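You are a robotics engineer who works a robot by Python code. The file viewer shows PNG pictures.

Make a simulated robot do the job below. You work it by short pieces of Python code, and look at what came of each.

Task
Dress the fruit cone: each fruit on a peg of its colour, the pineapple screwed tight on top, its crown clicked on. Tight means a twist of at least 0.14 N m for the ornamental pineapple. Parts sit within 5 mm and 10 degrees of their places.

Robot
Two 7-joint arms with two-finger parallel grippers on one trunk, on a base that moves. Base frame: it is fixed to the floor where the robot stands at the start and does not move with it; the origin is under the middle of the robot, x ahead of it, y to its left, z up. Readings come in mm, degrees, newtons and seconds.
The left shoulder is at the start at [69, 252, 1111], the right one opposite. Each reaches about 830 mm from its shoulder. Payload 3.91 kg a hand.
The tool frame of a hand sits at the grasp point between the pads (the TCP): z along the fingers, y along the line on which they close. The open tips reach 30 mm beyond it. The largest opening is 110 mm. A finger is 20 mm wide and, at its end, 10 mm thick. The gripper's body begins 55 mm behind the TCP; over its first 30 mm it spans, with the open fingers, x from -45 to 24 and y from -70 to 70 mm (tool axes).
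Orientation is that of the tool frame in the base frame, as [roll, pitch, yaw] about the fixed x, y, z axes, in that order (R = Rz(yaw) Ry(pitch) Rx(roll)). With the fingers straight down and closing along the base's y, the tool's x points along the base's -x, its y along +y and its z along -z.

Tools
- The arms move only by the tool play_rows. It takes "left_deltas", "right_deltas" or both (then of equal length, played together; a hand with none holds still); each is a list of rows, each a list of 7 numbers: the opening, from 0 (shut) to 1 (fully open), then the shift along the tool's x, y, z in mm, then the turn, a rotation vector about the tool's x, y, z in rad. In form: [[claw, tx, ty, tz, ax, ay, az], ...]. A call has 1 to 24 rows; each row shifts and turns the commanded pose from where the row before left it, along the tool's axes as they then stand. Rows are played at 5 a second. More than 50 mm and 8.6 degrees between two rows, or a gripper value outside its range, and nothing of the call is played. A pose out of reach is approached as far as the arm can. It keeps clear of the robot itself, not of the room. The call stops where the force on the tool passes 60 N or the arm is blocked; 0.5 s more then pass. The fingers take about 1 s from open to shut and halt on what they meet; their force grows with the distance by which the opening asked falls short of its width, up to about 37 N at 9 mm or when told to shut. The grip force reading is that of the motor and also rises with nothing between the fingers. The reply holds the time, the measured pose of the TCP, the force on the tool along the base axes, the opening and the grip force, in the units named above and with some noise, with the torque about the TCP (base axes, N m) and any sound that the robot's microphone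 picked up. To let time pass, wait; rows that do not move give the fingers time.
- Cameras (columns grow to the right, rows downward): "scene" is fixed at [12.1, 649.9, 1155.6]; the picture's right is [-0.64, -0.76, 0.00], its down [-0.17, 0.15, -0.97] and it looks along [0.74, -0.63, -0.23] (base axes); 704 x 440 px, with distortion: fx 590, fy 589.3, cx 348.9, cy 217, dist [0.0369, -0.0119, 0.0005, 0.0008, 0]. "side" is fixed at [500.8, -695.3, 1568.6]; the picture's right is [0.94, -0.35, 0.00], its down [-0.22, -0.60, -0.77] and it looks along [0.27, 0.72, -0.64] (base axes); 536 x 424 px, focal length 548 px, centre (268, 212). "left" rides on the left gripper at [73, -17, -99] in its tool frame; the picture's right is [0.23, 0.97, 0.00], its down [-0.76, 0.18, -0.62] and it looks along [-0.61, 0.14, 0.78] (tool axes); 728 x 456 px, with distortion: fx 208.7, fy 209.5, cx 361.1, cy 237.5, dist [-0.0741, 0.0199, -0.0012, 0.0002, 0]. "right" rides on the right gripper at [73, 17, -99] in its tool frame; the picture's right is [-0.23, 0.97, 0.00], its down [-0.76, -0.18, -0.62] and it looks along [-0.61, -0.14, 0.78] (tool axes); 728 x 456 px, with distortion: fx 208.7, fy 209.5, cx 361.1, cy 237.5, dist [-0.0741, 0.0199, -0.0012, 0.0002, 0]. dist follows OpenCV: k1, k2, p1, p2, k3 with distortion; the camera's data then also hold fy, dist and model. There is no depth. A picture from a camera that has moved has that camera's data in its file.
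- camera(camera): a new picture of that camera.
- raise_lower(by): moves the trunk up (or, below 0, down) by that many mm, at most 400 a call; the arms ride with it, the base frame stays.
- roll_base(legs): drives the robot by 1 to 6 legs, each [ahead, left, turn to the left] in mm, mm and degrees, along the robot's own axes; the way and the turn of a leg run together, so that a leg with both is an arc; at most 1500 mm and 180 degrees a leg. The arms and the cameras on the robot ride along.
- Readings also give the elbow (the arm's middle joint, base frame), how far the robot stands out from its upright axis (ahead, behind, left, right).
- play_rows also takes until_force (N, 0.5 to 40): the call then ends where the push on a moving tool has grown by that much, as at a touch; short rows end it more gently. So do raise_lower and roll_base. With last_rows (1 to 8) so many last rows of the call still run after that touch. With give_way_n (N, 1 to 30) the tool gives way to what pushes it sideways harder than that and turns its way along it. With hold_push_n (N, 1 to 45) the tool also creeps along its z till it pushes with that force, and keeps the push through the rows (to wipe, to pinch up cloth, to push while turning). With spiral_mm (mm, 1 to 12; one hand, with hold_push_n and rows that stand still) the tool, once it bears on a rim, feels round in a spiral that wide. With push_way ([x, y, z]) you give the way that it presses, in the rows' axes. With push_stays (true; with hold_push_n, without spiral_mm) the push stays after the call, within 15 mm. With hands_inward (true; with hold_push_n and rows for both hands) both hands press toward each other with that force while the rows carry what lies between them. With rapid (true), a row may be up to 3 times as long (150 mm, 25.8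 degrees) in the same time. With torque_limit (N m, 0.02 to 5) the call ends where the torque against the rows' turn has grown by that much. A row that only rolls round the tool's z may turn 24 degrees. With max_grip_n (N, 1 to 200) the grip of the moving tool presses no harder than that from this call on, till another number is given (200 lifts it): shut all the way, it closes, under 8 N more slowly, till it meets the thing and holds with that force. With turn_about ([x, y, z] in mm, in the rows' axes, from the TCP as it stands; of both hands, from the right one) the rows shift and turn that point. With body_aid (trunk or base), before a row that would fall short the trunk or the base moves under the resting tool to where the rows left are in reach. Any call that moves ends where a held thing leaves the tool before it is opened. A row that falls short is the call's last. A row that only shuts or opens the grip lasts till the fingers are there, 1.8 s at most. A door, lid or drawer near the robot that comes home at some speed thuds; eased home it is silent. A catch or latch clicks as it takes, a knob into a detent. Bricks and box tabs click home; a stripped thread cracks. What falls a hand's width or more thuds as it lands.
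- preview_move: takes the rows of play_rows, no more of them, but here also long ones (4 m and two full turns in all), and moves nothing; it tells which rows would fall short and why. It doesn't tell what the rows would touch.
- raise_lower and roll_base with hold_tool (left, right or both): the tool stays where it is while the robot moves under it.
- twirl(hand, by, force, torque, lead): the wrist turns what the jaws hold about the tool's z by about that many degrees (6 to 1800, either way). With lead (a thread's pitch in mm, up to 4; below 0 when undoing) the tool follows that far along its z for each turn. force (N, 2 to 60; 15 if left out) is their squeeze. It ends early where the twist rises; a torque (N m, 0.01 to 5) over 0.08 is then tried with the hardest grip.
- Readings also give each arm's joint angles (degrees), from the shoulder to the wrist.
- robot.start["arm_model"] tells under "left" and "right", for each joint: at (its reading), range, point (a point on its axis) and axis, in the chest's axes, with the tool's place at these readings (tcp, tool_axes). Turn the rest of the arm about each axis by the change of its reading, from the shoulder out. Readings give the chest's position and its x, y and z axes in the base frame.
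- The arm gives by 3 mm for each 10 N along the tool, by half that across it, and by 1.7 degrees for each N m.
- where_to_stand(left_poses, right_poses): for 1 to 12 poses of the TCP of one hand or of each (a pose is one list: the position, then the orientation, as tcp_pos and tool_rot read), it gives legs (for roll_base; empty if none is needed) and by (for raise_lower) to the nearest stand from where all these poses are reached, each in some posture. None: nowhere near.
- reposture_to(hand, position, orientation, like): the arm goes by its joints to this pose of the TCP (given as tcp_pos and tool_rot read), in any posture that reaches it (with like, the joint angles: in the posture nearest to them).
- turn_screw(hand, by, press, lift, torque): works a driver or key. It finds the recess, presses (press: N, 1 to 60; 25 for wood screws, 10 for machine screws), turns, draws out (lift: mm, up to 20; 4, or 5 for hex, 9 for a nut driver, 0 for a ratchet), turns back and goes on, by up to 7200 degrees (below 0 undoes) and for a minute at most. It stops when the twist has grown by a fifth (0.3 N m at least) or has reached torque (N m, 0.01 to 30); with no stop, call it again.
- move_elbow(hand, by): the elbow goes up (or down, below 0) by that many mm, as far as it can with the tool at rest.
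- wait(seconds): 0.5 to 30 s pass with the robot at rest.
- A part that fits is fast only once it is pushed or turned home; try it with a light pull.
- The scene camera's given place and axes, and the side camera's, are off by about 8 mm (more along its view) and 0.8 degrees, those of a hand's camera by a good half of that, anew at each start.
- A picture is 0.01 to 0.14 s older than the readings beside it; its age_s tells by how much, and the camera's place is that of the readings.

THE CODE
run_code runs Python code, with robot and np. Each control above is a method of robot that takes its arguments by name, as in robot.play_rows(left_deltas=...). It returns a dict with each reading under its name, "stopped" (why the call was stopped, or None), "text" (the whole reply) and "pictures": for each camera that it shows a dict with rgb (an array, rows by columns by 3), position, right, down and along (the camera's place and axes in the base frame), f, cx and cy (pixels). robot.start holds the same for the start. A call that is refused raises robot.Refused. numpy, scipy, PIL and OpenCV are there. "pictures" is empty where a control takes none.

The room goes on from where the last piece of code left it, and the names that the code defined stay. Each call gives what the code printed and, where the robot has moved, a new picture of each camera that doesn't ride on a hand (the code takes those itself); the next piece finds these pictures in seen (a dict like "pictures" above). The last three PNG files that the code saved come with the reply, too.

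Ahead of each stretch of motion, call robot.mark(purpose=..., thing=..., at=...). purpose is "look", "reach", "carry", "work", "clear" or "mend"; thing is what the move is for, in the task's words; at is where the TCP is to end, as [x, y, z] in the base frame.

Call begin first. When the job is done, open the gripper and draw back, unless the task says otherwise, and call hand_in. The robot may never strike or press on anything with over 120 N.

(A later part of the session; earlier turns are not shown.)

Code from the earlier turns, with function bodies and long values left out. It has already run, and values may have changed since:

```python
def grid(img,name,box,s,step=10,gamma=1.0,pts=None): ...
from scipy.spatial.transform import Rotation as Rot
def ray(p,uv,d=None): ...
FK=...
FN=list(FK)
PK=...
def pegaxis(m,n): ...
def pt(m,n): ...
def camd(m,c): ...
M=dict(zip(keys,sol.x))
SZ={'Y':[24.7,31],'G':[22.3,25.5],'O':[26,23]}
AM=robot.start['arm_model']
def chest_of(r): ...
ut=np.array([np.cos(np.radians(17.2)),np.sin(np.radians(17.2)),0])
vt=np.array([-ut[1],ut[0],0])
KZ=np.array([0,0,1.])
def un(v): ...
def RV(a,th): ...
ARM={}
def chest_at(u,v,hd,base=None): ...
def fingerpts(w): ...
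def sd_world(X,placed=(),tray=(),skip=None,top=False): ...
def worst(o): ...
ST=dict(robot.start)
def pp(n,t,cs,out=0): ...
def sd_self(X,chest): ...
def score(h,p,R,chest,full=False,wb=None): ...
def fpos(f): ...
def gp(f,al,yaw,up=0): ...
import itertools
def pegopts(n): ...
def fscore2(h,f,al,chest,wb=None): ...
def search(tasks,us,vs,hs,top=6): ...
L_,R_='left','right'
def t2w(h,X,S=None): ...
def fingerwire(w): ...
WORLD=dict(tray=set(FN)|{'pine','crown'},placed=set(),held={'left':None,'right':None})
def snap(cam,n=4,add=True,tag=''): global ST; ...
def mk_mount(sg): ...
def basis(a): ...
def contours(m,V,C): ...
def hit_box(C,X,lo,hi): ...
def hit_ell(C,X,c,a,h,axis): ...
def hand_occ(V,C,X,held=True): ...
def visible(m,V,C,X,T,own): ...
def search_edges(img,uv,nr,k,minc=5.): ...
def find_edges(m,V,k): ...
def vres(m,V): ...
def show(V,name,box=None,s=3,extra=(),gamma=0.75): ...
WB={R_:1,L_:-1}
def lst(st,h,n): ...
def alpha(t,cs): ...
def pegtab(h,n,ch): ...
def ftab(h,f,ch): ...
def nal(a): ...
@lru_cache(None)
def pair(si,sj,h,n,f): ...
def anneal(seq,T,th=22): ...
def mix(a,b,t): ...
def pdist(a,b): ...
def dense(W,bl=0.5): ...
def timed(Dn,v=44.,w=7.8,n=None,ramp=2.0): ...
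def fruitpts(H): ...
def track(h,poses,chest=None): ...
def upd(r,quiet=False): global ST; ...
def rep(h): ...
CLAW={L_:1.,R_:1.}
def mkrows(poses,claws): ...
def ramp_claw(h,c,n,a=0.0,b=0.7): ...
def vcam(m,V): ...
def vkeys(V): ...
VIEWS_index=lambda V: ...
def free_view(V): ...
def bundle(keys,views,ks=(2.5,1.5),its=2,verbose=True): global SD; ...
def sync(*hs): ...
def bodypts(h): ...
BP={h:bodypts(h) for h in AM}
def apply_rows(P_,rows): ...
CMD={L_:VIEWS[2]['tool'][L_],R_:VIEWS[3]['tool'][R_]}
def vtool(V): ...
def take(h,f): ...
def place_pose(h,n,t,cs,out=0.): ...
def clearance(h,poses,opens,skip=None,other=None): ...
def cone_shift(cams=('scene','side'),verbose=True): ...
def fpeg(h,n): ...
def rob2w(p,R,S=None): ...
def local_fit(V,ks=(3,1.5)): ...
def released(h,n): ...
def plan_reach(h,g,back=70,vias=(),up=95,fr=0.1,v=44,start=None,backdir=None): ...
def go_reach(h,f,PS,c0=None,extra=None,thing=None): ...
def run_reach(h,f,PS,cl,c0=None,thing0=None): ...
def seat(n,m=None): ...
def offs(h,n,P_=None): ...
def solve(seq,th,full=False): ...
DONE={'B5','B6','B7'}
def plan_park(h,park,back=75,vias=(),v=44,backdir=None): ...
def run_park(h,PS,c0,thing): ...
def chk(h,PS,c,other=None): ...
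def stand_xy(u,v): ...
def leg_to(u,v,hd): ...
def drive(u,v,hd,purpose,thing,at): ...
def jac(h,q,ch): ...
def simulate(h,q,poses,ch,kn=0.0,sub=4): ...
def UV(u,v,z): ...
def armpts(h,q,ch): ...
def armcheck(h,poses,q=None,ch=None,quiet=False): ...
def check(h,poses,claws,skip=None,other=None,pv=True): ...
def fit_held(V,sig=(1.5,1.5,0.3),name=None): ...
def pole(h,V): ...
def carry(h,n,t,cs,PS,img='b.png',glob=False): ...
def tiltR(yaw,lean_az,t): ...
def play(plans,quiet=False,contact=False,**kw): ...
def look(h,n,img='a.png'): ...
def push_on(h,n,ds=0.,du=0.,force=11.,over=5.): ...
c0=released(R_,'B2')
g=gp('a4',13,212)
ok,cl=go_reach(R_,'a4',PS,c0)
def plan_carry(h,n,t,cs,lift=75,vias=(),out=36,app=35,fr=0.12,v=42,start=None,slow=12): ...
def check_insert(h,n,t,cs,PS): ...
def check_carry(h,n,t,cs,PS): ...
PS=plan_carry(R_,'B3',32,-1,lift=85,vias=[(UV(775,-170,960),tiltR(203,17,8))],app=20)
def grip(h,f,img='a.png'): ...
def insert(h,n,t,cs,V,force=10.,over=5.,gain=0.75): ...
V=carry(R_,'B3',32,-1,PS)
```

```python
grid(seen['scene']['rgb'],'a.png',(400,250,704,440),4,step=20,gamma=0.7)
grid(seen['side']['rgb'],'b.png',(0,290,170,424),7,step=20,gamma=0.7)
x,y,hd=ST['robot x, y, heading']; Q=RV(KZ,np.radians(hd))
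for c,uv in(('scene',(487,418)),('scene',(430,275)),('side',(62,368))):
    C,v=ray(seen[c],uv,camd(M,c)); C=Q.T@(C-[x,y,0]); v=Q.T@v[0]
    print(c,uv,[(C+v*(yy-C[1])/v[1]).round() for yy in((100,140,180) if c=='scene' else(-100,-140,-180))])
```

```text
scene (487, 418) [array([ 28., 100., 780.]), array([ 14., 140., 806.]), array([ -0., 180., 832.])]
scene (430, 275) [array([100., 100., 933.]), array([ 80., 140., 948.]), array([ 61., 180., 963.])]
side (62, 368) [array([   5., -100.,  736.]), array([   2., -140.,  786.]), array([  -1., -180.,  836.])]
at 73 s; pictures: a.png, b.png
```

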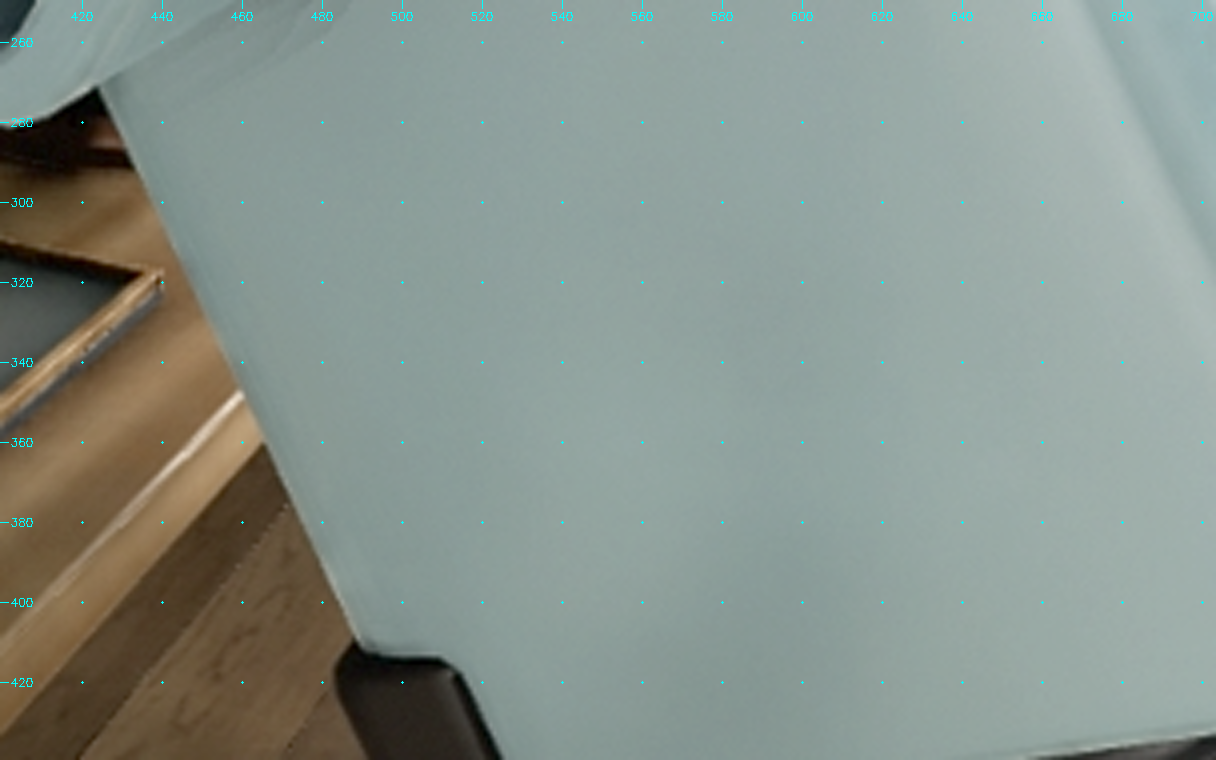

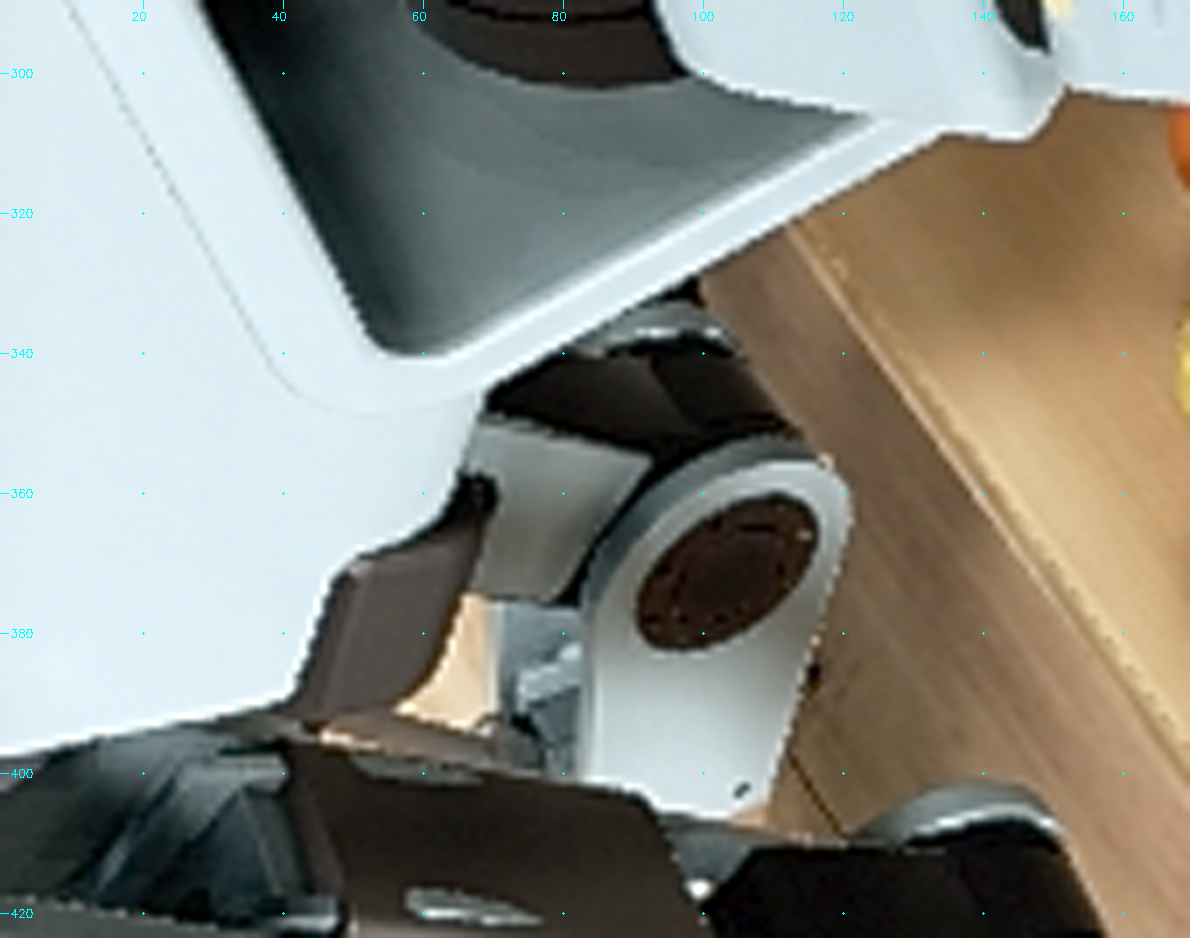

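```python
def corner_u(u,hd):
    a=np.radians(hd-17.2); return u+15*np.cos(a)+155*abs(np.sin(a))
def sc_task(t,ch):
    if t[1] in PK: return max(pegtab(t[0],t[1],ch).values())
    S=ch[0]+ch[1]@ARM[t[0]]['S']; v=S-fpos(t[1]); az=np.degrees(np.arctan2(v[1],v[0]))
    return score(t[0],*gp(t[1],t[2],az,20),ch,wb=WB[t[0]])
def search(tasks,us,vs,hs,top=4):
    out=[];thr=-5
    for u,v,hd in itertools.product(us,vs,hs):
        if corner_u(u,hd)>400: continue
        ch=chest_at(u,v,hd); ss=[]
        for t in tasks:
            s=sc_task(t,ch); ss.append(s)
            if s<thr: break
        else:
            out.append((min(ss),u,v,hd,np.round(ss))); out.sort(key=lambda o:-o[0]); out=out[:top]
            if len(out)==top: thr=out[-1][0]
    print(tasks)
    for o in out: print('  ',round(o[0]),o[1:])
us=[180,220,260,300]; vs=[20,60,100,140]; hs=[-20,-12,-5,3]
search([(R_,'B0'),(R_,'B1'),(R_,'a1',13),(L_,'c5',13),(L_,'M4'),(R_,'a3',20),(R_,'M1'),(L_,'M3'),(L_,'b5',10),(L_,'B4')],us,vs,hs)
search([(R_,'B0'),(R_,'B1'),(R_,'a1',13),(L_,'c5',13),(L_,'M4'),(R_,'a3',20),(R_,'M1'),(R_,'M0'),(R_,'b0',13)],us,vs,hs)
search([(R_,'M2'),(R_,'c3',20),(R_,'c4',20)],[260,300,340],[0,40,80,120],[5,15,25])
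search([(R_,'M2'),(R_,'c3',20),(L_,'M3'),(L_,'c4',13)],[260,300,340],[-80,-40,0,40,80],[0,8,15,25])
ch=chest_of(ST); print(pegtab(L_,'B4',ch),sc_task((L_,'b5',0),ch),sc_task((R_,'b4',13),ch),sc_task((R_,'c3',13),ch))
```

```text
[('right', 'B0'), ('right', 'B1'), ('right', 'a1', 13), ('left', 'c5', 13), ('left', 'M4'), ('right', 'a3', 20), ('right', 'M1'), ('left', 'M3'), ('left', 'b5', 10), ('left', 'B4')]
   21 (300, 100, -12, array([32., 29., 25., 44., 23., 21., 27., 33., 43., 34.]))
   21 (300, 140, -12, array([40., 28., 23., 45., 21., 26., 24., 25., 43., 26.]))
   20 (260, 60, -5, array([22., 34., 29., 44., 26., 20., 29., 29., 28., 30.]))
   19 (260, 100, -5, array([29., 29., 27., 42., 23., 25., 26., 21., 19., 21.]))
[('right', 'B0'), ('right', 'B1'), ('right', 'a1', 13), ('left', 'c5', 13), ('left', 'M4'), ('right', 'a3', 20), ('right', 'M1'), ('right', 'M0'), ('right', 'b0', 13)]
   21 (220, 100, -5, array([37., 28., 30., 23., 27., 21., 25., 34., 24.]))
   20 (260, 60, -5, array([22., 34., 29., 44., 26., 20., 29., 20., 21.]))
   19 (260, 140, -12, array([45., 27., 32., 44., 25., 21., 19., 41., 19.]))
   18 (260, 100, -12, array([37., 28., 30., 43., 28., 18., 26., 34., 22.]))
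[('right', 'M2'), ('right', 'c3', 20), ('right', 'c4', 20)]
   20 (300, 40, 15, array([20., 26., 20.]))
   19 (260, 80, 15, array([19., 29., 23.]))
   19 (340, 120, 5, array([19., 26., 21.]))
   18 (300, 120, 5, array([19., 24., 18.]))
[('right', 'M2'), ('right', 'c3', 20), ('left', 'M3'), ('left', 'c4', 13)]
   15 (340, 40, 8, array([21., 19., 15., 39.]))
   15 (340, -40, 15, array([22., 15., 20., 42.]))
   15 (340, -80, 25, array([20., 21., 15., 44.]))
   14 (300, 40, 8, array([21., 17., 14., 44.]))
{(32, -1): np.float64(18.48389074747388), (45, -1): np.float64(22.53514353055735), (20, 1): np.float64(13.619938879496459), (32, 1): np.float64(18.491459838268696), (45, 1): np.float64(22.5432654124875)} 21.761467332725204 20.98688083945727 10.530139222179145
at 73 s; pictures: none, as the robot has not moved
```

```python
us=[220,250,280,310]; vs=[40,70,100,130]; hs=[-9,-4,1,6]
search([(R_,'c3',23),(R_,'M2'),(R_,'B0'),(R_,'B1'),(R_,'a1',13),(L_,'c5',13),(L_,'M4'),(R_,'a3',20),(R_,'M1'),(L_,'M3'),(L_,'b5',10),(L_,'B4')],us,vs,hs)
us=[50,100,150,200]; vs=[-100,-50,0,50,100]; hs=[-20,-12,-5,3]
search([(L_,'M5'),(R_,'M0'),(R_,'T0'),(L_,'T3'),(L_,'c0',0),(R_,'b0',20),(R_,'a1',20),(L_,'T2')],us,vs,hs)
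search([(L_,'M5'),(R_,'T0'),(L_,'T3'),(L_,'b2',0),(L_,'T2'),(R_,'T1')],us,vs,hs)
search([(R_,'M5'),(R_,'M0'),(R_,'T0'),(R_,'T3'),(R_,'c0',20),(R_,'b0',20),(R_,'b1',20),(R_,'b2',20)],us,[50,100,150],[-5,5,15])
```

```text
[('right', 'c3', 23), ('right', 'M2'), ('right', 'B0'), ('right', 'B1'), ('right', 'a1', 13), ('left', 'c5', 13), ('left', 'M4'), ('right', 'a3', 20), ('right', 'M1'), ('left', 'M3'), ('left', 'b5', 10), ('left', 'B4')]
   13 (280, 130, -4, array([14., 17., 24., 28., 20., 44., 16., 27., 25., 13., 19., 14.]))
   11 (310, 130, -9, array([11., 19., 31., 28., 19., 44., 18., 27., 26., 23., 43., 23.]))
   10 (280, 100, -4, array([10., 20., 23., 30., 22., 45., 20., 27., 25., 20., 26., 21.]))
   8 (280, 130, -9, array([ 8., 16., 38., 28., 25., 45., 21., 26., 24., 22., 30., 23.]))
[('left', 'M5'), ('right', 'M0'), ('right', 'T0'), ('left', 'T3'), ('left', 'c0', 0), ('right', 'b0', 20), ('right', 'a1', 20), ('left', 'T2')]
   7 (150, -50, 3, array([11., 19., 23., 27.,  7., 15., 21., 22.]))
   7 (100, 100, -20, array([18., 39., 38., 35.,  8.,  9.,  9.,  7.]))
   6 (100, -100, 3, array([22., 25., 30., 34., 16.,  6., 13., 17.]))
   6 (150, -100, 3, array([19., 15., 19., 23.,  6.,  7., 14., 33.]))
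[('left', 'M5'), ('right', 'T0'), ('left', 'T3'), ('left', 'b2', 0), ('left', 'T2'), ('right', 'T1')]
   19 (150, -100, 3, array([19., 19., 23., 38., 33., 23.]))
   14 (200, -50, -5, array([14., 20., 16., 29., 40., 22.]))
   13 (200, -50, -12, array([21., 27., 14., 23., 41., 13.]))
   11 (150, -50, 3, array([11., 23., 27., 39., 22., 19.]))
[('right', 'M5'), ('right', 'M0'), ('right', 'T0'), ('right', 'T3'), ('right', 'c0', 20), ('right', 'b0', 20), ('right', 'b1', 20), ('right', 'b2', 20)]
   20 (50, 150, 15, array([22., 36., 38., 20., 39., 31., 45., 31.]))
   20 (100, 150, 5, array([20., 49., 45., 24., 34., 31., 41., 30.]))
   19 (150, 150, -5, array([19., 51., 43., 25., 25., 30., 32., 22.]))
   17 (50, 100, 15, array([17., 41., 43., 20., 37., 35., 43., 28.]))
at 73 s; pictures: none, as the robot has not moved
```

```python
XS=(280,105,-3); lst(XS,R_,'B0'); lst(XS,R_,'B1'); lst(XS,L_,'B4')
c0=released(R_,'B3'); DONE.add('B3')
g=gp('b4',13,220)
PS=plan_reach(R_,g,back=62,backdir=un(pegaxis(M,'B3')[1]+KZ*0.5),vias=[(UV(780,-150,975),tiltR(207,17,4))],up=90)
ok,cl=go_reach(R_,'b4',PS,c0)
```

```text
(280, 105, -3) right B0 
(280, 105, -3) right B1 (32,-1) 34/29 [ 118   66 -101   84  -57   81  -99] | (45,-1) 30/23 [ 124   62 -117   73  -36   83 -113] | (20,1) 28/31 [ 125   67 -107   92  -68   77   90] | (32,1) 34/29 [ 118   66 -101   84  -57   81   81] | (45,1) 30/23 [ 124   62 -117   73  -36   83   67]
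(280, 105, -3) left B4 (32,-1) 14/19 [108  -9 -88  57 104 -67 126] | (45,-1) 18/23 [107  -5 -91  58 119 -59 116] | (32,1) 14/19 [108  -9 -88  57 104 -67 -54] | (45,1) 18/23 [107  -5 -91  58 119 -59 -64]
right 14 rows; finger: B3=5@0 B2=7@0 b4=8@14 | body: T2=27@0 b3=38@14 B3=38@0 | other (12, 107)
  arm: cone=36@14/7 leaflet=46@2/19 T1=66@0/15 other=114 | least margin j6 17@2 | max step 8 | end q [ 119   -4 -105   70  -95   67 -128] E [ 778.  -35. 1102.]
  preview: every row is in reach
at 73 s; pictures: scene, side
```

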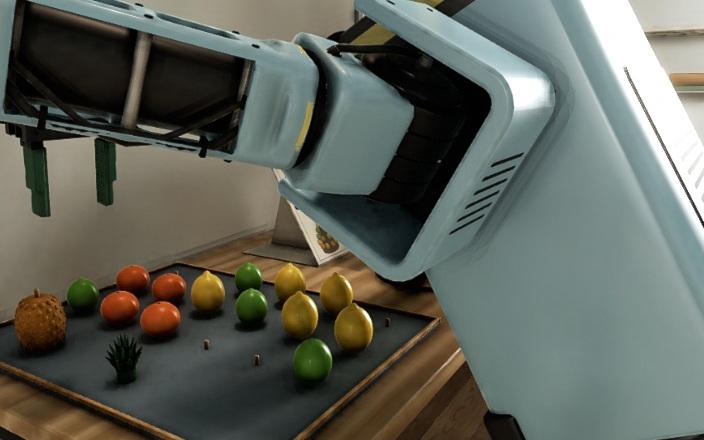

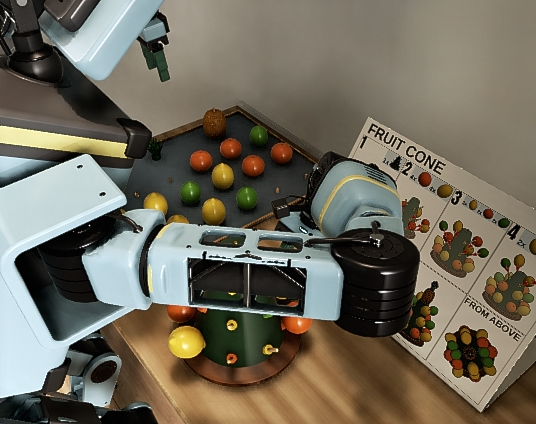

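```python
def move_with(P_,ch0,ch1):
    Q=Rot.from_matrix(ch1[1]@ch0[1].T).as_matrix(); return Q@(P_[0]-ch0[0])+ch1[0],Q@P_[1]
ch0=chest_of(ST); Q0=simulate(R_,ST['right_joint angles'],PS,ch0)[-1]
hold=(UV(735,-400,1085),tiltR(160,200,5))
P1=timed(dense([g,(g[0]+KZ*100,g[1]),(UV(790,-150,1060),tiltR(190,200,8)),hold]))
Q1=simulate(R_,Q0,P1,ch0)[-1]; print(Q1.round())
for st in [(280,105,-3),(260,110,-4),(270,120,-6),(280,120,-8),(250,100,-3)]:
    ch=chest_at(*st); s=move_with(hold,ch0,ch); print(st,'hold at',s[0]@ut,s[0]@vt, 'c3',round(sc_task((R_,'c3',23),ch)),'M2',round(sc_task((R_,'M2'),ch)),'B4',round(sc_task((L_,'B4'),ch)))
    for t in(32,45):
        P2=timed(dense([s,pp('B0',t,-1,100),pp('B0',t,-1,0)])); print('  ',t,end=''); armcheck(R_,P2,Q1,ch)
```

```text
[151.  70. -95. 120. -72. 102. -93.]
(280, 105, -3) hold at 542.6179339932821 -351.31983904069295 c3 12 M2 20 B4 18
   32  arm: T0=90@15/19 M0=107@15/19 cone=123@7/19 other=410 | least margin j6 13@0 | max step 8 | end q [ 132   92 -117  118  -73   54  -48] E [ 293. -406. 1101.]
   45  arm: T0=119@15/19 M0=121@15/19 cone=130@15/19 other=410 | least margin j6 13@0 | max step 10 | end q [ 132   95 -121  115  -56   47  -67] E [ 273. -405. 1094.]
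(260, 110, -4) hold at 514.6140567135826 -350.8336542407429 c3 10 M2 19 B4 17
   32  arm: T0=90@15/19 M0=107@15/19 cone=123@15/19 other=415 | least margin j6 13@0 | max step 8 | end q [ 130   86 -115  114  -71   52  -48] E [ 295. -407. 1107.]
   45  arm: T0=119@15/19 M0=121@15/19 cone=130@15/19 other=415 | least margin j6 13@0 | max step 9 | end q [ 128   89 -119  111  -54   45  -68] E [ 276. -408. 1101.]
(270, 120, -6) hold at 508.376090113098 -349.4388292625741 c3 10 M2 18 B4 19
   32  arm: T0=90@14/19 M0=107@14/19 cone=123@14/19 other=406 | least margin j6 13@0 | max step 9 | end q [ 129   84 -115  112  -70   53  -51] E [ 292. -396. 1109.]
   45  arm: T0=119@15/19 M0=121@15/19 cone=130@15/19 other=406 | least margin j6 13@0 | max step 9 | end q [ 127   87 -118  109  -52   46  -70] E [ 274. -397. 1103.]
(280, 120, -8) hold at 501.84769896583225 -357.4720653824571 c3 8 M2 19 B4 23
   32  arm: T0=90@14/19 M0=107@14/19 cone=123@14/19 other=405 | least margin j6 13@0 | max step 9 | end q [ 128   82 -114  112  -69   53  -51] E [ 292. -394. 1110.]
   45  arm: T0=119@15/19 M0=121@15/19 cone=130@15/19 other=405 | least margin j6 13@0 | max step 8 | end q [ 126   85 -116  109  -51   46  -71] E [ 274. -395. 1104.]
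(250, 100, -3) hold at 512.6179339932822 -356.319839040693 c3 9 M2 19 B4 17
   32  arm: T0=90@15/19 M0=107@15/19 cone=123@15/19 other=427 | least margin j6 13@0 | max step 8 | end q [ 130   86 -115  115  -73   52  -46] E [ 299. -418. 1107.]
   45  arm: T0=119@15/19 M0=121@15/19 cone=130@15/19 other=427 | least margin j6 13@0 | max step 10 | end q [ 128   89 -119  112  -55   44  -65] E [ 279. -419. 1101.]
at 73 s; pictures: none, as the robot has not moved
```

```python
run_reach(R_,'b4',PS,cl,c0,'lemon'); grip(R_,'b4')
P_=CMD[R_]; hold=(UV(745,-380,1085),tiltR(160,200,8))
PS=timed(dense([P_,(P_[0]+KZ*110,P_[1]),(UV(800,-140,1065),tiltR(190,200,10)),hold],[(0.6,0.5),0.5]))
check(R_,PS,0)
```

```text
t 73.4 stopped: - 
t 76.6 stopped: - 
  right [847.99, 290.11, 843.89] [179.896, 12.879, -140.262] F [0.0, 0.5, 0.3] T [0.0, -0.01, 0.01] open 68.1 0.0 q [118.8, -3.7, -104.5, 70.4, -95.9, 68.0, -127.7] E [783.2, -33.8, 1100.0]
   off target [ 0.2 -0.4 -0.4] [ 0.    0.16 -0.24]
  view at b4 141 0.29 [ 0.51  0.07 -0.28 -0.03 -0.01 -0.03]
  fruit in tool [-0.2  -0.05 15.99]
t 77.5 stopped: - 
  right [848.12, 290.55, 843.41] [179.889, 13.014, -140.252] F [0.2, 0.5, 1.2] T [0.0, 0.03, 0.03] open 48.7 36.2 q [118.8, -3.5, -104.5, 70.6, -96.0, 67.9, -127.6] E [782.0, -35.7, 1099.1]
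   off target [ 0.2  0.3 -0.6] [ 0.09  0.03 -0.18]
  held centre [-0.51 -0.66 15.78 -0.02] was [-0.14  0.   15.78] n 68 rms 0.37
right 15 rows; finger: table=10@0 c4=25@0 b3=37@0 | body: b3=37@0 c3=53@0 c4=54@0 | held: table=2@0 b5=33@0 b3=35@0.5 | other (2, 107)
  arm: cone=35@0/7 T2=66@0/6 T3=69@0/3 other=110 | least margin j6 16@15 | max step 7 | end q [149  68 -94 122 -73  99 -90] E [ 680. -422. 1185.]
  preview: every row is in reach
at 78 s; pictures: scene, side, a.png
```

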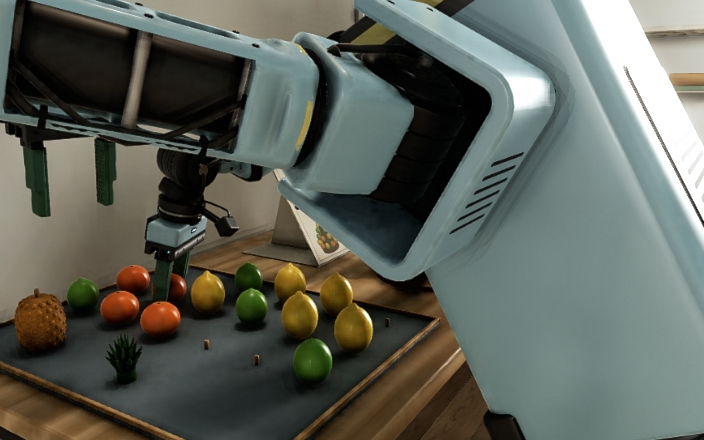

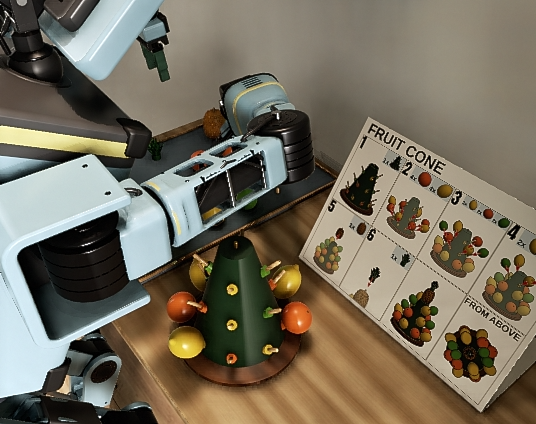

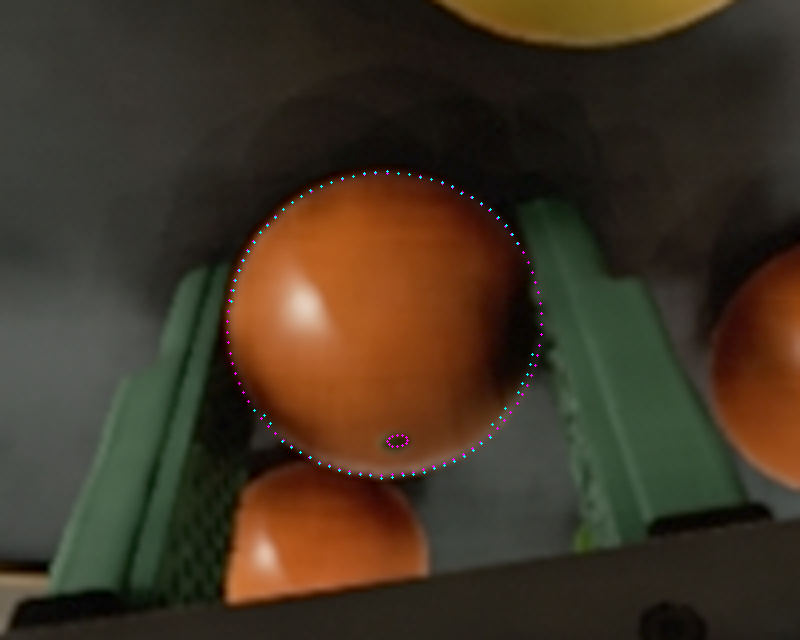

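```python
tg=[float(v) for v in place_pose(R_,'B0',32,-1,0)[0]]
robot.mark(purpose='carry',thing='orange',at=tg)
r=play({R_:(PS,0)})
if not r['stopped']:
    drive(277,110,-3,'carry','orange',tg)
    PS=plan_carry(R_,'B0',32,-1,lift=0,app=45,fr=0.15); check_carry(R_,'B0',32,-1,PS)
```

```text
t 80.9 stopped: - 
  right [822.85, -142.82, 1086.8] [174.724, 6.148, 159.708] F [0.0, 0.1, -0.5] T [0.0, 0.04, -0.03] open 48.7 37.3 q [150.6, 68.0, -94.1, 121.6, -72.8, 99.7, -89.7] E [681.4, -422.5, 1185.0]
   off target [-1.2 -0.1  1.8] [ 0.1  -0.07 -0.  ]
t 85.9 stopped: stopped in leg 1: the robot was blocked (the scanner: something stands in the base's way); the commanded pose is now the measured one {'stops so far': 1, 'stopped in leg 1': "the robot was blocked (the scanner: something stands in the base's way); the commanded pose is now the measured one"}
  left [684.66, 460.42, 1038.78] [179.998, 8.133, -179.857] F [0.0, 0.1, -0.4] T [0.05, -0.03, 0.02] open 60.9 0.1 q [148.7, 64.6, -102.1, 121.1, 101.8, -90.9, 50.7] E [444.5, 680.1, 1184.7]
  right [715.58, -157.7, 1086.27] [174.71, 6.125, 149.563] F [-0.7, 0.8, -0.3] T [-0.01, 0.01, 0.02] open 48.7 36.8 q [150.6, 67.9, -94.1, 121.6, -72.9, 99.6, -89.7] E [523.2, -406.0, 1186.1]
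leg [-95. 143. -18.] stand [297.8  34.6   4.9] chest [326.5, 126.2, 1116.4] [478.0, 301.0, 611.0, 617.0]
right 16 rows; finger: T0=20@5 cone=21@4 B7=26@16 | body: T0=42@16 cone=63@6 M0=63@16 | held: T0=8@6 cone=18@4 M0=26@16 | other (0, 470)
  insert: finger: B7=11@3 cone=14@3 B0=20@3 | body: T0=8@3 M0=29@3 cone=32@3 | held: cone=3@3 M0=21@3 B7=24@3 | other (3, 582)
  arm: T0=90@19/19 M0=107@19/19 cone=109@7/19 other=514 | least margin j4 7@19 | max step 5 | end q [ 139  113 -121  137  -86   59  -36] E [ 303. -447. 1057.]
  preview: every row is in reach
at 86 s; pictures: scene, side
```

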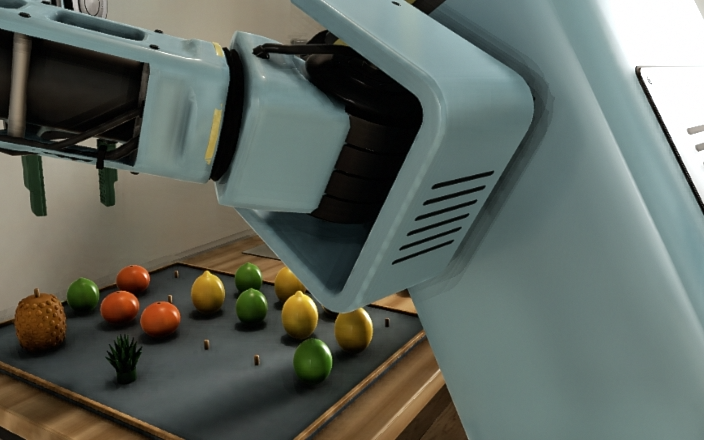

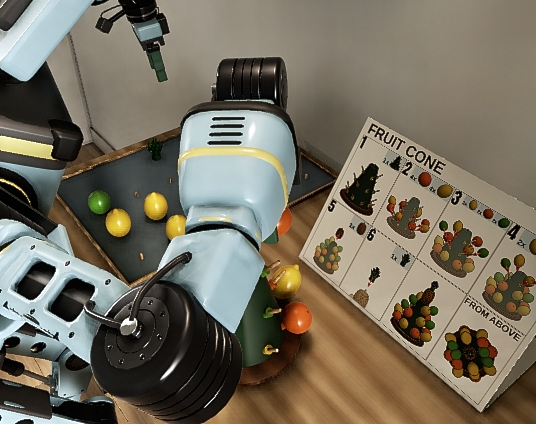

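```python
LEG=np.array([390.,398,0]); print(LEG@ut,LEG@vt)
def leg_ok(u,v,hd):
    d=RV(KZ,-np.radians(hd))@(LEG-UV(u,v,0)); return (d[1]>295 or d[0]>340) and np.hypot(d[0],d[1])>310
ch=chest_of(ST)
for h,n in[(R_,'B0'),(R_,'B1'),(R_,'M0'),(R_,'M1'),(R_,'M2'),(L_,'B4'),(L_,'M3'),(L_,'M4'),(L_,'M2'),(R_,'M3')]: print(h,n,{k:int(v) for k,v in pegtab(h,n,ch).items()})
for h in AM: print(h,{f:int(sc_task((h,f,18 if h==R_ else 5),ch)) for f in FN if f in WORLD['tray']})
print(cone_shift(('side',))[0])
```

```text
490.2503651452446 264.8746486075146
right B0 {(32, -1): -99, (45, -1): -99, (20, 1): -99, (32, 1): -99, (45, 1): -99}
right B1 {(32, -1): 29, (45, -1): 29, (20, 1): 25, (32, 1): 29, (45, 1): 29}
right M0 {(22, -1): -99, (35, -1): -99, (45, -1): -99, (20, 1): -99, (32, 1): -99, (45, 1): -99}
right M1 {(22, -1): 22, (35, -1): 22, (45, -1): 21, (20, 1): 21, (32, 1): 23, (45, 1): 21}
right M2 {(22, -1): 22, (35, -1): 13, (45, -1): 7, (20, 1): 21, (32, 1): 16, (45, 1): 7}
left B4 {(32, -1): 16, (45, -1): 20, (20, 1): 11, (32, 1): 16, (45, 1): 20}
left M3 {(22, -1): 10, (35, -1): 16, (45, -1): 19, (20, 1): 9, (32, 1): 15, (45, 1): 19}
left M4 {(22, -1): 10, (35, -1): 15, (45, -1): 17, (20, 1): 9, (32, 1): 14, (45, 1): 18}
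left M2 {(22, -1): -99, (35, -1): -99, (45, -1): -99, (20, 1): -99, (32, 1): -99, (45, 1): -99}
right M3 {(22, -1): 8, (35, -1): 4, (45, -1): 4, (20, 1): 21, (32, 1): 18, (45, 1): 13}
left {'a1': 26, 'a2': 37, 'a3': 37, 'b0': 1, 'b1': 11, 'b2': 24, 'b3': 40, 'b5': 19, 'c0': -99, 'c3': 31, 'c4': 39, 'c5': 34}
right {'a1': 10, 'a2': 25, 'a3': 26, 'b0': 7, 'b1': 20, 'b2': 27, 'b3': 24, 'b5': -99, 'c0': 6, 'c3': 11, 'c4': 1, 'c5': -99}
cone shift [ 0.   -0.76  0.34] n 158 rms 0.5
[ 0.   -0.76  0.34]
at 86 s; pictures: none, as the robot has not moved
```

```python
T=place_pose(R_,'B0',32,-1,36)
PS=plan_carry(R_,'B0',32,-1,lift=0,vias=[(UV(530,-410,1050),mix(CMD[R_],T,0.55)[1])],app=40,fr=0.1); check_carry(R_,'B0',32,-1,PS)
Q=simulate(R_,ST['right_joint angles'],PS+[place_pose(R_,'B0',32,-1,o) for o in(18,0)],chest_of(ST)); print(Q.round().astype(int)[::2])
g=gp('a2',13,205); S_=place_pose(R_,'B0',32,-1,0)
P2=plan_reach(R_,g,back=90,backdir=pegaxis(M,'B0')[1],vias=[(UV(520,-370,1075),tiltR(120,220,15)),(UV(640,-180,1075),tiltR(180,210,13))],up=100,start=S_)
Q2=armcheck(R_,P2,Q[-1]); print(Q2.round().astype(int)[::2])
```

```text
right 16 rows; finger: B7=26@16 B0=28@16 cone=35@5.5 | body: T0=42@16 M0=63@16 cone=63@16 | held: M0=26@16 cone=31@4 T0=32@7.5 | other (0, 470)
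  insert: finger: B7=11@3 cone=14@3 B0=20@3 | body: T0=8@3 M0=29@3 cone=32@3 | held: cone=3@3 M0=21@3 B7=24@3 | other (3, 582)
  arm: T0=90@19/19 M0=107@19/19 cone=124@19/19 other=514 | least margin j4 7@19 | max step 6 | end q [ 142  113 -124  137  -87   61  -36] E [ 301. -446. 1049.]
  preview: every row is in reach
[[ 151   68  -94  122  -73  100  -90]
 [ 151   72  -94  123  -71   99  -84]
 [ 151   81  -94  127  -68   98  -74]
 [ 151   91  -94  130  -66   97  -65]
 [ 150  101  -96  133  -67   94  -57]
 [ 147  111  -99  135  -70   89  -52]
 [ 144  120 -107  135  -75   79  -47]
 [ 143  120 -114  136  -80   71  -41]
 [ 143  118 -117  137  -82   68  -40]
 [ 142  113 -124  137  -87   61  -36]]
  arm: cone=35@25/12 T2=56@25/14 T1=82@25/9 other=202 | least margin j4 2@11 | max step 9 | end q [ 125   16 -108  112 -105   70 -100] E [ 698. -155. 1129.]
[[ 142  113 -124  137  -87   61  -36]
 [ 143  119 -116  137  -81   69  -40]
 [ 145  118 -103  138  -74   83  -47]
 [ 148  112  -97  140  -71   90  -51]
 [ 151  103  -93  141  -68   94  -56]
 [ 153   93  -90  142  -66   95  -60]
 [ 154   82  -90  141  -66   94  -65]
 [ 152   69  -90  140  -67   90  -71]
 [ 150   56  -90  136  -70   87  -78]
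 [ 146   43  -91  132  -76   84  -85]
 [ 140   29  -95  125  -85   80  -92]
 [ 133   19 -102  118  -95   75  -97]
 [ 126   16 -108  113 -104   70  -99]]
at 86 s; pictures: scene, side
```

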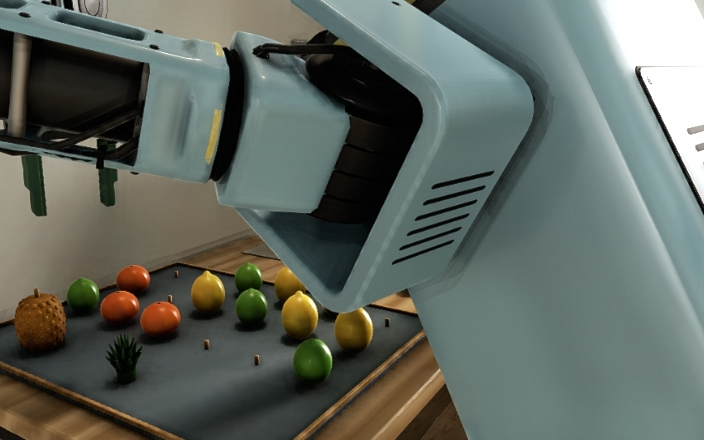

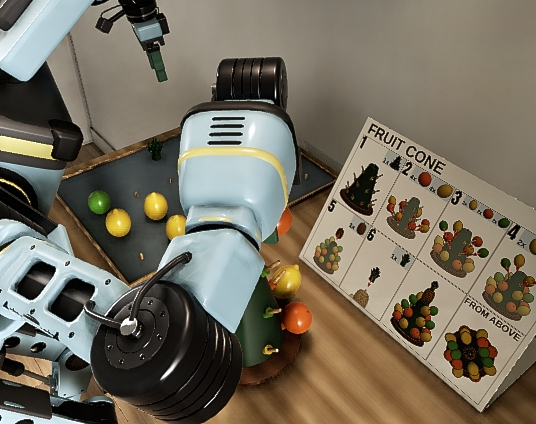

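```python
V=carry(R_,'B0',32,-1,PS)
o=offs(R_,'B0',vtool(V)); print(o)
if abs(o['side'])<4 and abs(o['up'])<4 and o['out']>30: o=insert(R_,'B0',32,-1,V)
```

```text
t 89.6 stopped: - {'stops so far': 1}
  right [613.52, -241.02, 895.97] [179.899, -32.344, 62.792] F [-0.1, -0.3, 0.5] T [0.0, -0.01, -0.01] open 48.7 36.8 q [136.7, 117.2, -112.4, 137.0, -80.1, 65.6, -40.6] E [276.0, -441.8, 1055.0]
   off target [0.8 0.8 0.4] [ 0.07 -0.06  0.25]
  view pre B0 117 0.32 [-0.22  0.47  0.4  -0.07  0.01 -0.02]
  held centre [-0.5  -0.51 15.78 -0.12] was [-0.32 -0.33 15.78] n 70 rms 0.38
{'side': -0.19, 'up': 0.27, 'out': 35.76, 'tilt': 0.19}
  before {'side': -0.19, 'up': 0.27, 'out': 35.76, 'tilt': 0.19} {'side': 0.19, 'up': 0.96, 'out': 35.53, 'tilt': 0.19}
t 92.1 stopped: stopped in row 9 (right hand): the force on the tool changed by as much as  {'stops so far': 1}
  right [625.12, -217.88, 871.45] [179.836, -32.344, 62.845] F [-0.2, -1.5, 1.8] T [0.0, 0.0, 0.0] open 48.7 37.3 q [136.6, 112.2, -119.2, 137.3, -85.9, 58.6, -36.1] E [301.2, -448.9, 1061.2]
   off target [-1.4 -1.9  4.6] [ 0.03 -0.1   0.22]
   {'side': -0.16, 'up': 1.79, 'out': -0.11, 'tilt': 0.16} {'Fside': 0.5, 'Fup': 0.3, 'Fout': 2.3}
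at 92 s; pictures: scene, side, b.png
```

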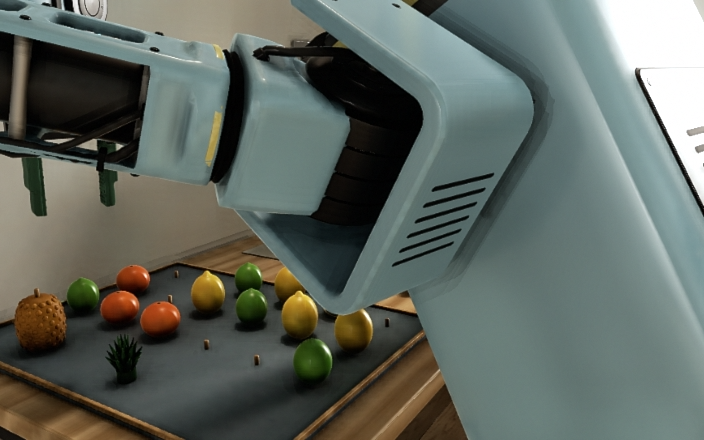

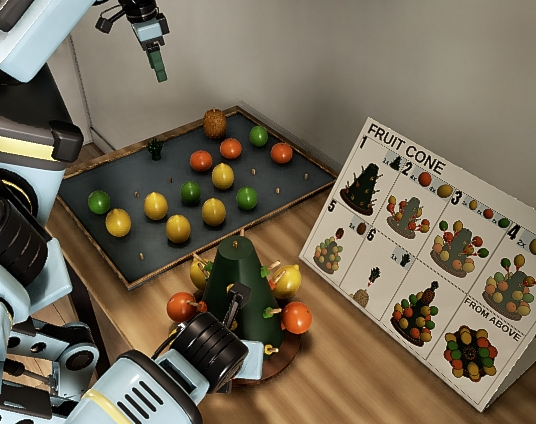

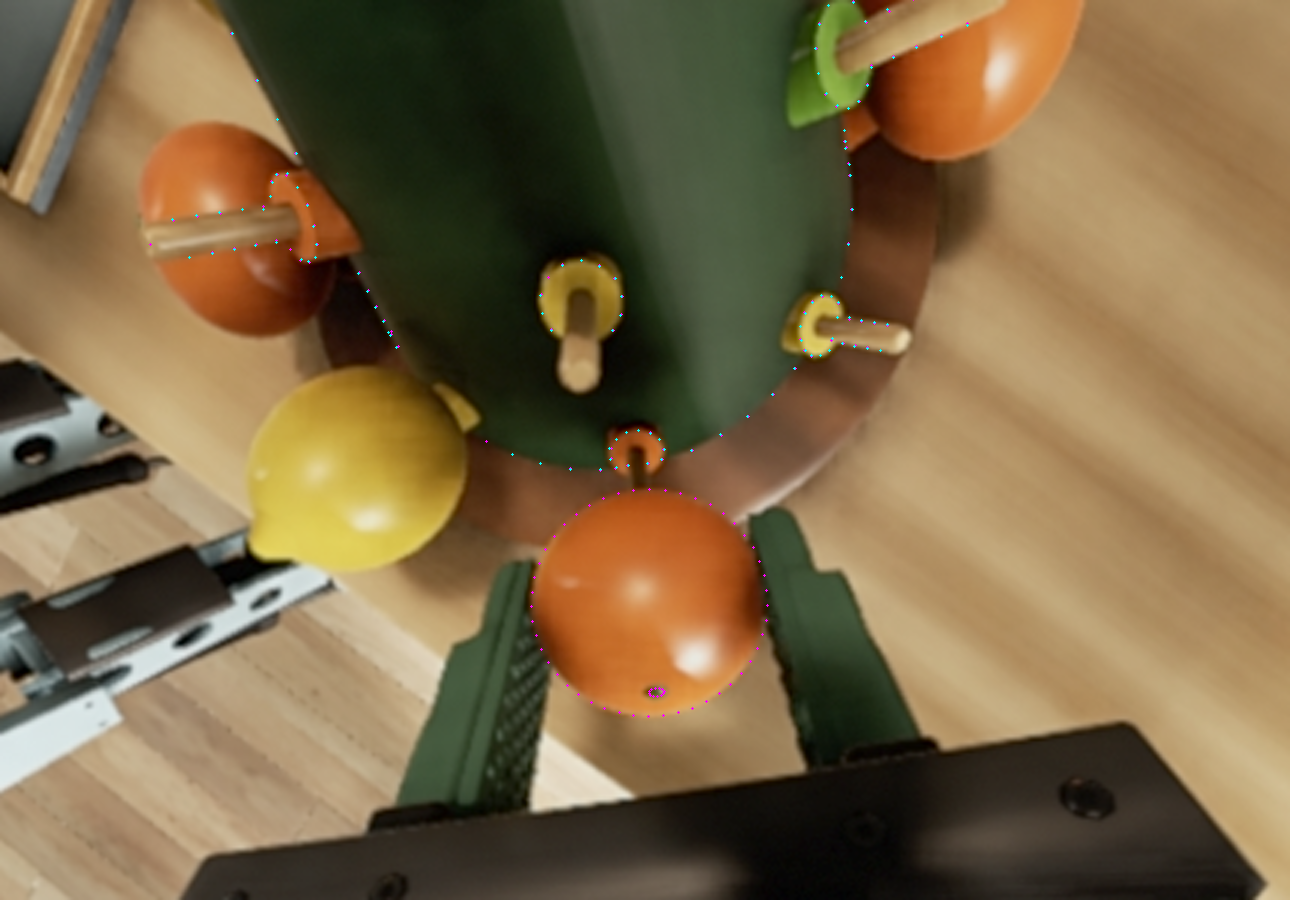

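```python
c0=released(R_,'B0'); DONE.add('B0')
g=gp('a2',13,195)
PS=plan_reach(R_,g,back=75,backdir=un(pegaxis(M,'B0')[1]+KZ*0.25),vias=[(UV(575,-405,1085),tiltR(105,250,16)),(UV(700,-210,1085),tiltR(160,215,10))],up=110)
ok,cl=go_reach(R_,'a2',PS,c0)
```

```text
right 23 rows; finger: B0=4@1 B7=7@0 a2=8@22 | body: T0=8@0 M0=29@0 cone=32@0 | other (20, 185)
  arm: cone=34@23/12 T2=60@23/13 T1=80@23/9 other=193 | least margin j4 7@0 | max step 9 | end q [ 125   14 -108  111 -105   72  -89] E [ 699. -148. 1128.]
  preview: every row is in reach
at 92 s; pictures: scene, side
```

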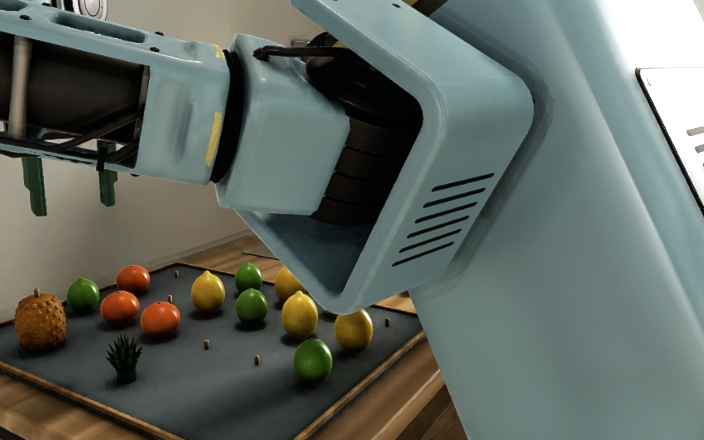

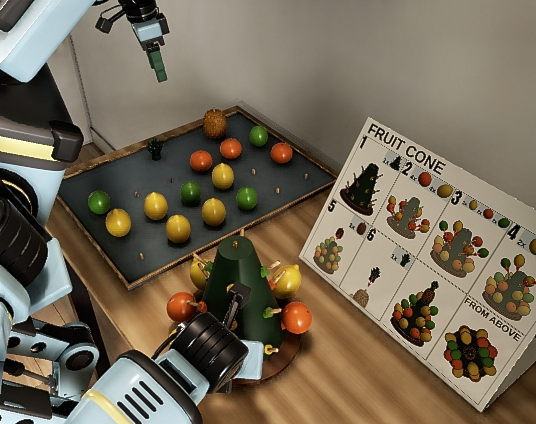

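```python
def midclear(h,PS,op,a=4,b=4,skip=None):
    H=WORLD['held'][h]; X=np.vstack([fingerpts(op),BP[h]]+([fruitpts(H)] if H is not None else [])); o=[]
    for i in range(a,len(PS)-b):
        w=min((worst(sd_world(X@R.T+p,WORLD['placed'],WORLD['tray'],top=WORLD.get('top',False))) for p,R in(PS[i],mix(PS[i],PS[i+1],0.5))),key=lambda x:x[1]); o.append((w[1],w[0],i))
    o.sort(); print('  mid:',o[:3]); return o[0][0]
def go_reach(h,f,PS,c0=None):
    n=len(PS)-1; op=(2*SZ[FK[f]][0]+16)/110 if f in FK else 0.7
    c=CLAW[h] if c0 is None else c0; cl=c+(op-c)*np.clip((np.arange(1,n+1)/n-0.3)/0.3,0,1)
    o0=ST[h+'_opening']; ST[h+'_opening']=c*110; ok=check(h,PS,cl); ST[h+'_opening']=o0
    return (midclear(h,PS,op*110)>15)&ok,cl
def check_carry(h,n,t,cs,PS):
    w=2*WORLD['held'][h]['a']; print(h,len(PS)-1,'rows;',clearance(h,PS,w,skip=n)); m=midclear(h,PS,w,3,4); return check_insert(h,n,t,cs,PS) and m>15
g=gp('a2',13,180)
PS=plan_reach(R_,g,back=75,backdir=un(pegaxis(M,'B0')[1]+KZ*0.25),vias=[(UV(575,-405,1085),tiltR(105,250,16)),(UV(700,-210,1085),tiltR(155,210,10))],up=110)
ok,cl=go_reach(R_,'a2',PS,c0)
if ok:
    run_reach(R_,'a2',PS,cl,c0,'orange'); grip(R_,'a2')
    P_=CMD[R_]; T=place_pose(R_,'B1',32,-1,36)
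    PS=plan_carry(R_,'B1',32,-1,lift=110,vias=[(UV(735,-250,1060),tiltR(150,220,8)),(UV(660,-440,1030),tiltR(118,280,22))],app=30); check_carry(R_,'B1',32,-1,PS)
```

```text
right 22 rows; finger: B0=4@1 B7=7@0 a2=8@21 | body: T0=8@0 M0=29@0 cone=32@0 | other (19, 182)
  arm: cone=42@22/12 T2=69@22/13 T1=89@22/9 other=179 | least margin j4 7@0 | max step 9 | end q [ 126   12 -109  110 -103   74  -74] E [ 699. -134. 1135.]
  preview: every row is in reach
  mid: [(29.9, 'cone', 10), (31.4, 'cone', 11), (31.5, 'cone', 12)]
t 92.7 stopped: - {'stops so far': 1}
t 97.5 stopped: - {'stops so far': 1}
  right [709.1, 156.81, 850.15] [-179.808, 12.679, -179.977] F [-0.8, 0.2, -0.1] T [-0.01, 0.03, 0.0] open 64.9 0.1 q [125.5, 12.1, -108.4, 110.2, -103.2, 75.1, -74.0] E [699.0, -130.6, 1131.1]
   off target [-1.7 -0.3 -1. ] [-0.19  0.32 -0.02]
  view at a2 192 0.67 [-0.4  -0.52  0.18 -0.02  0.09  0.02]
  fruit in tool [-2.24  0.51 15.  ]
t 98.5 stopped: - {'stops so far': 1}
  right [710.87, 156.21, 848.24] [179.967, 12.773, -179.907] F [-0.6, -0.5, -0.6] T [0.02, -0.01, -0.03] open 45.5 36.4 q [125.5, 12.2, -108.4, 110.2, -103.2, 75.1, -74.1] E [699.0, -130.6, 1131.1]
   off target [ 1.2 -0.7 -2.2] [0.07 0.16 0.1 ]
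  held centre [-1.68 -0.18 14.55  0.09] was [-1.83  0.18 14.55] n 54 rms 0.24
right 20 rows; finger: table=16@0 T1=23@12 b2=26@0 | body: b2=42@0 a1=44@0 b1=46@0 | held: table=2@0 T1=20@12.5 M1=34@20 | other (0, 185)
  mid: [(19.6, 'T1', 12), (23.6, 'T1', 11), (26.0, 'T1', 13)]
  insert: finger: B0=10@3 B2=10@3 cone=17@3 | body: T1=25@3 M1=36@3 cone=36@3 | held: cone=3@3 B2=24@3 B0=24@3 | other (3, 582)
  arm: cone=40@0/12 T2=66@0/13 T1=84@0/9 other=180 | least margin j6 24@13 | max step 7 | end q [ 123   85 -106  108  -60   74  -87] E [ 458. -445. 1101.]
  preview: every row is in reach
at 99 s; pictures: scene, side, a.png
```

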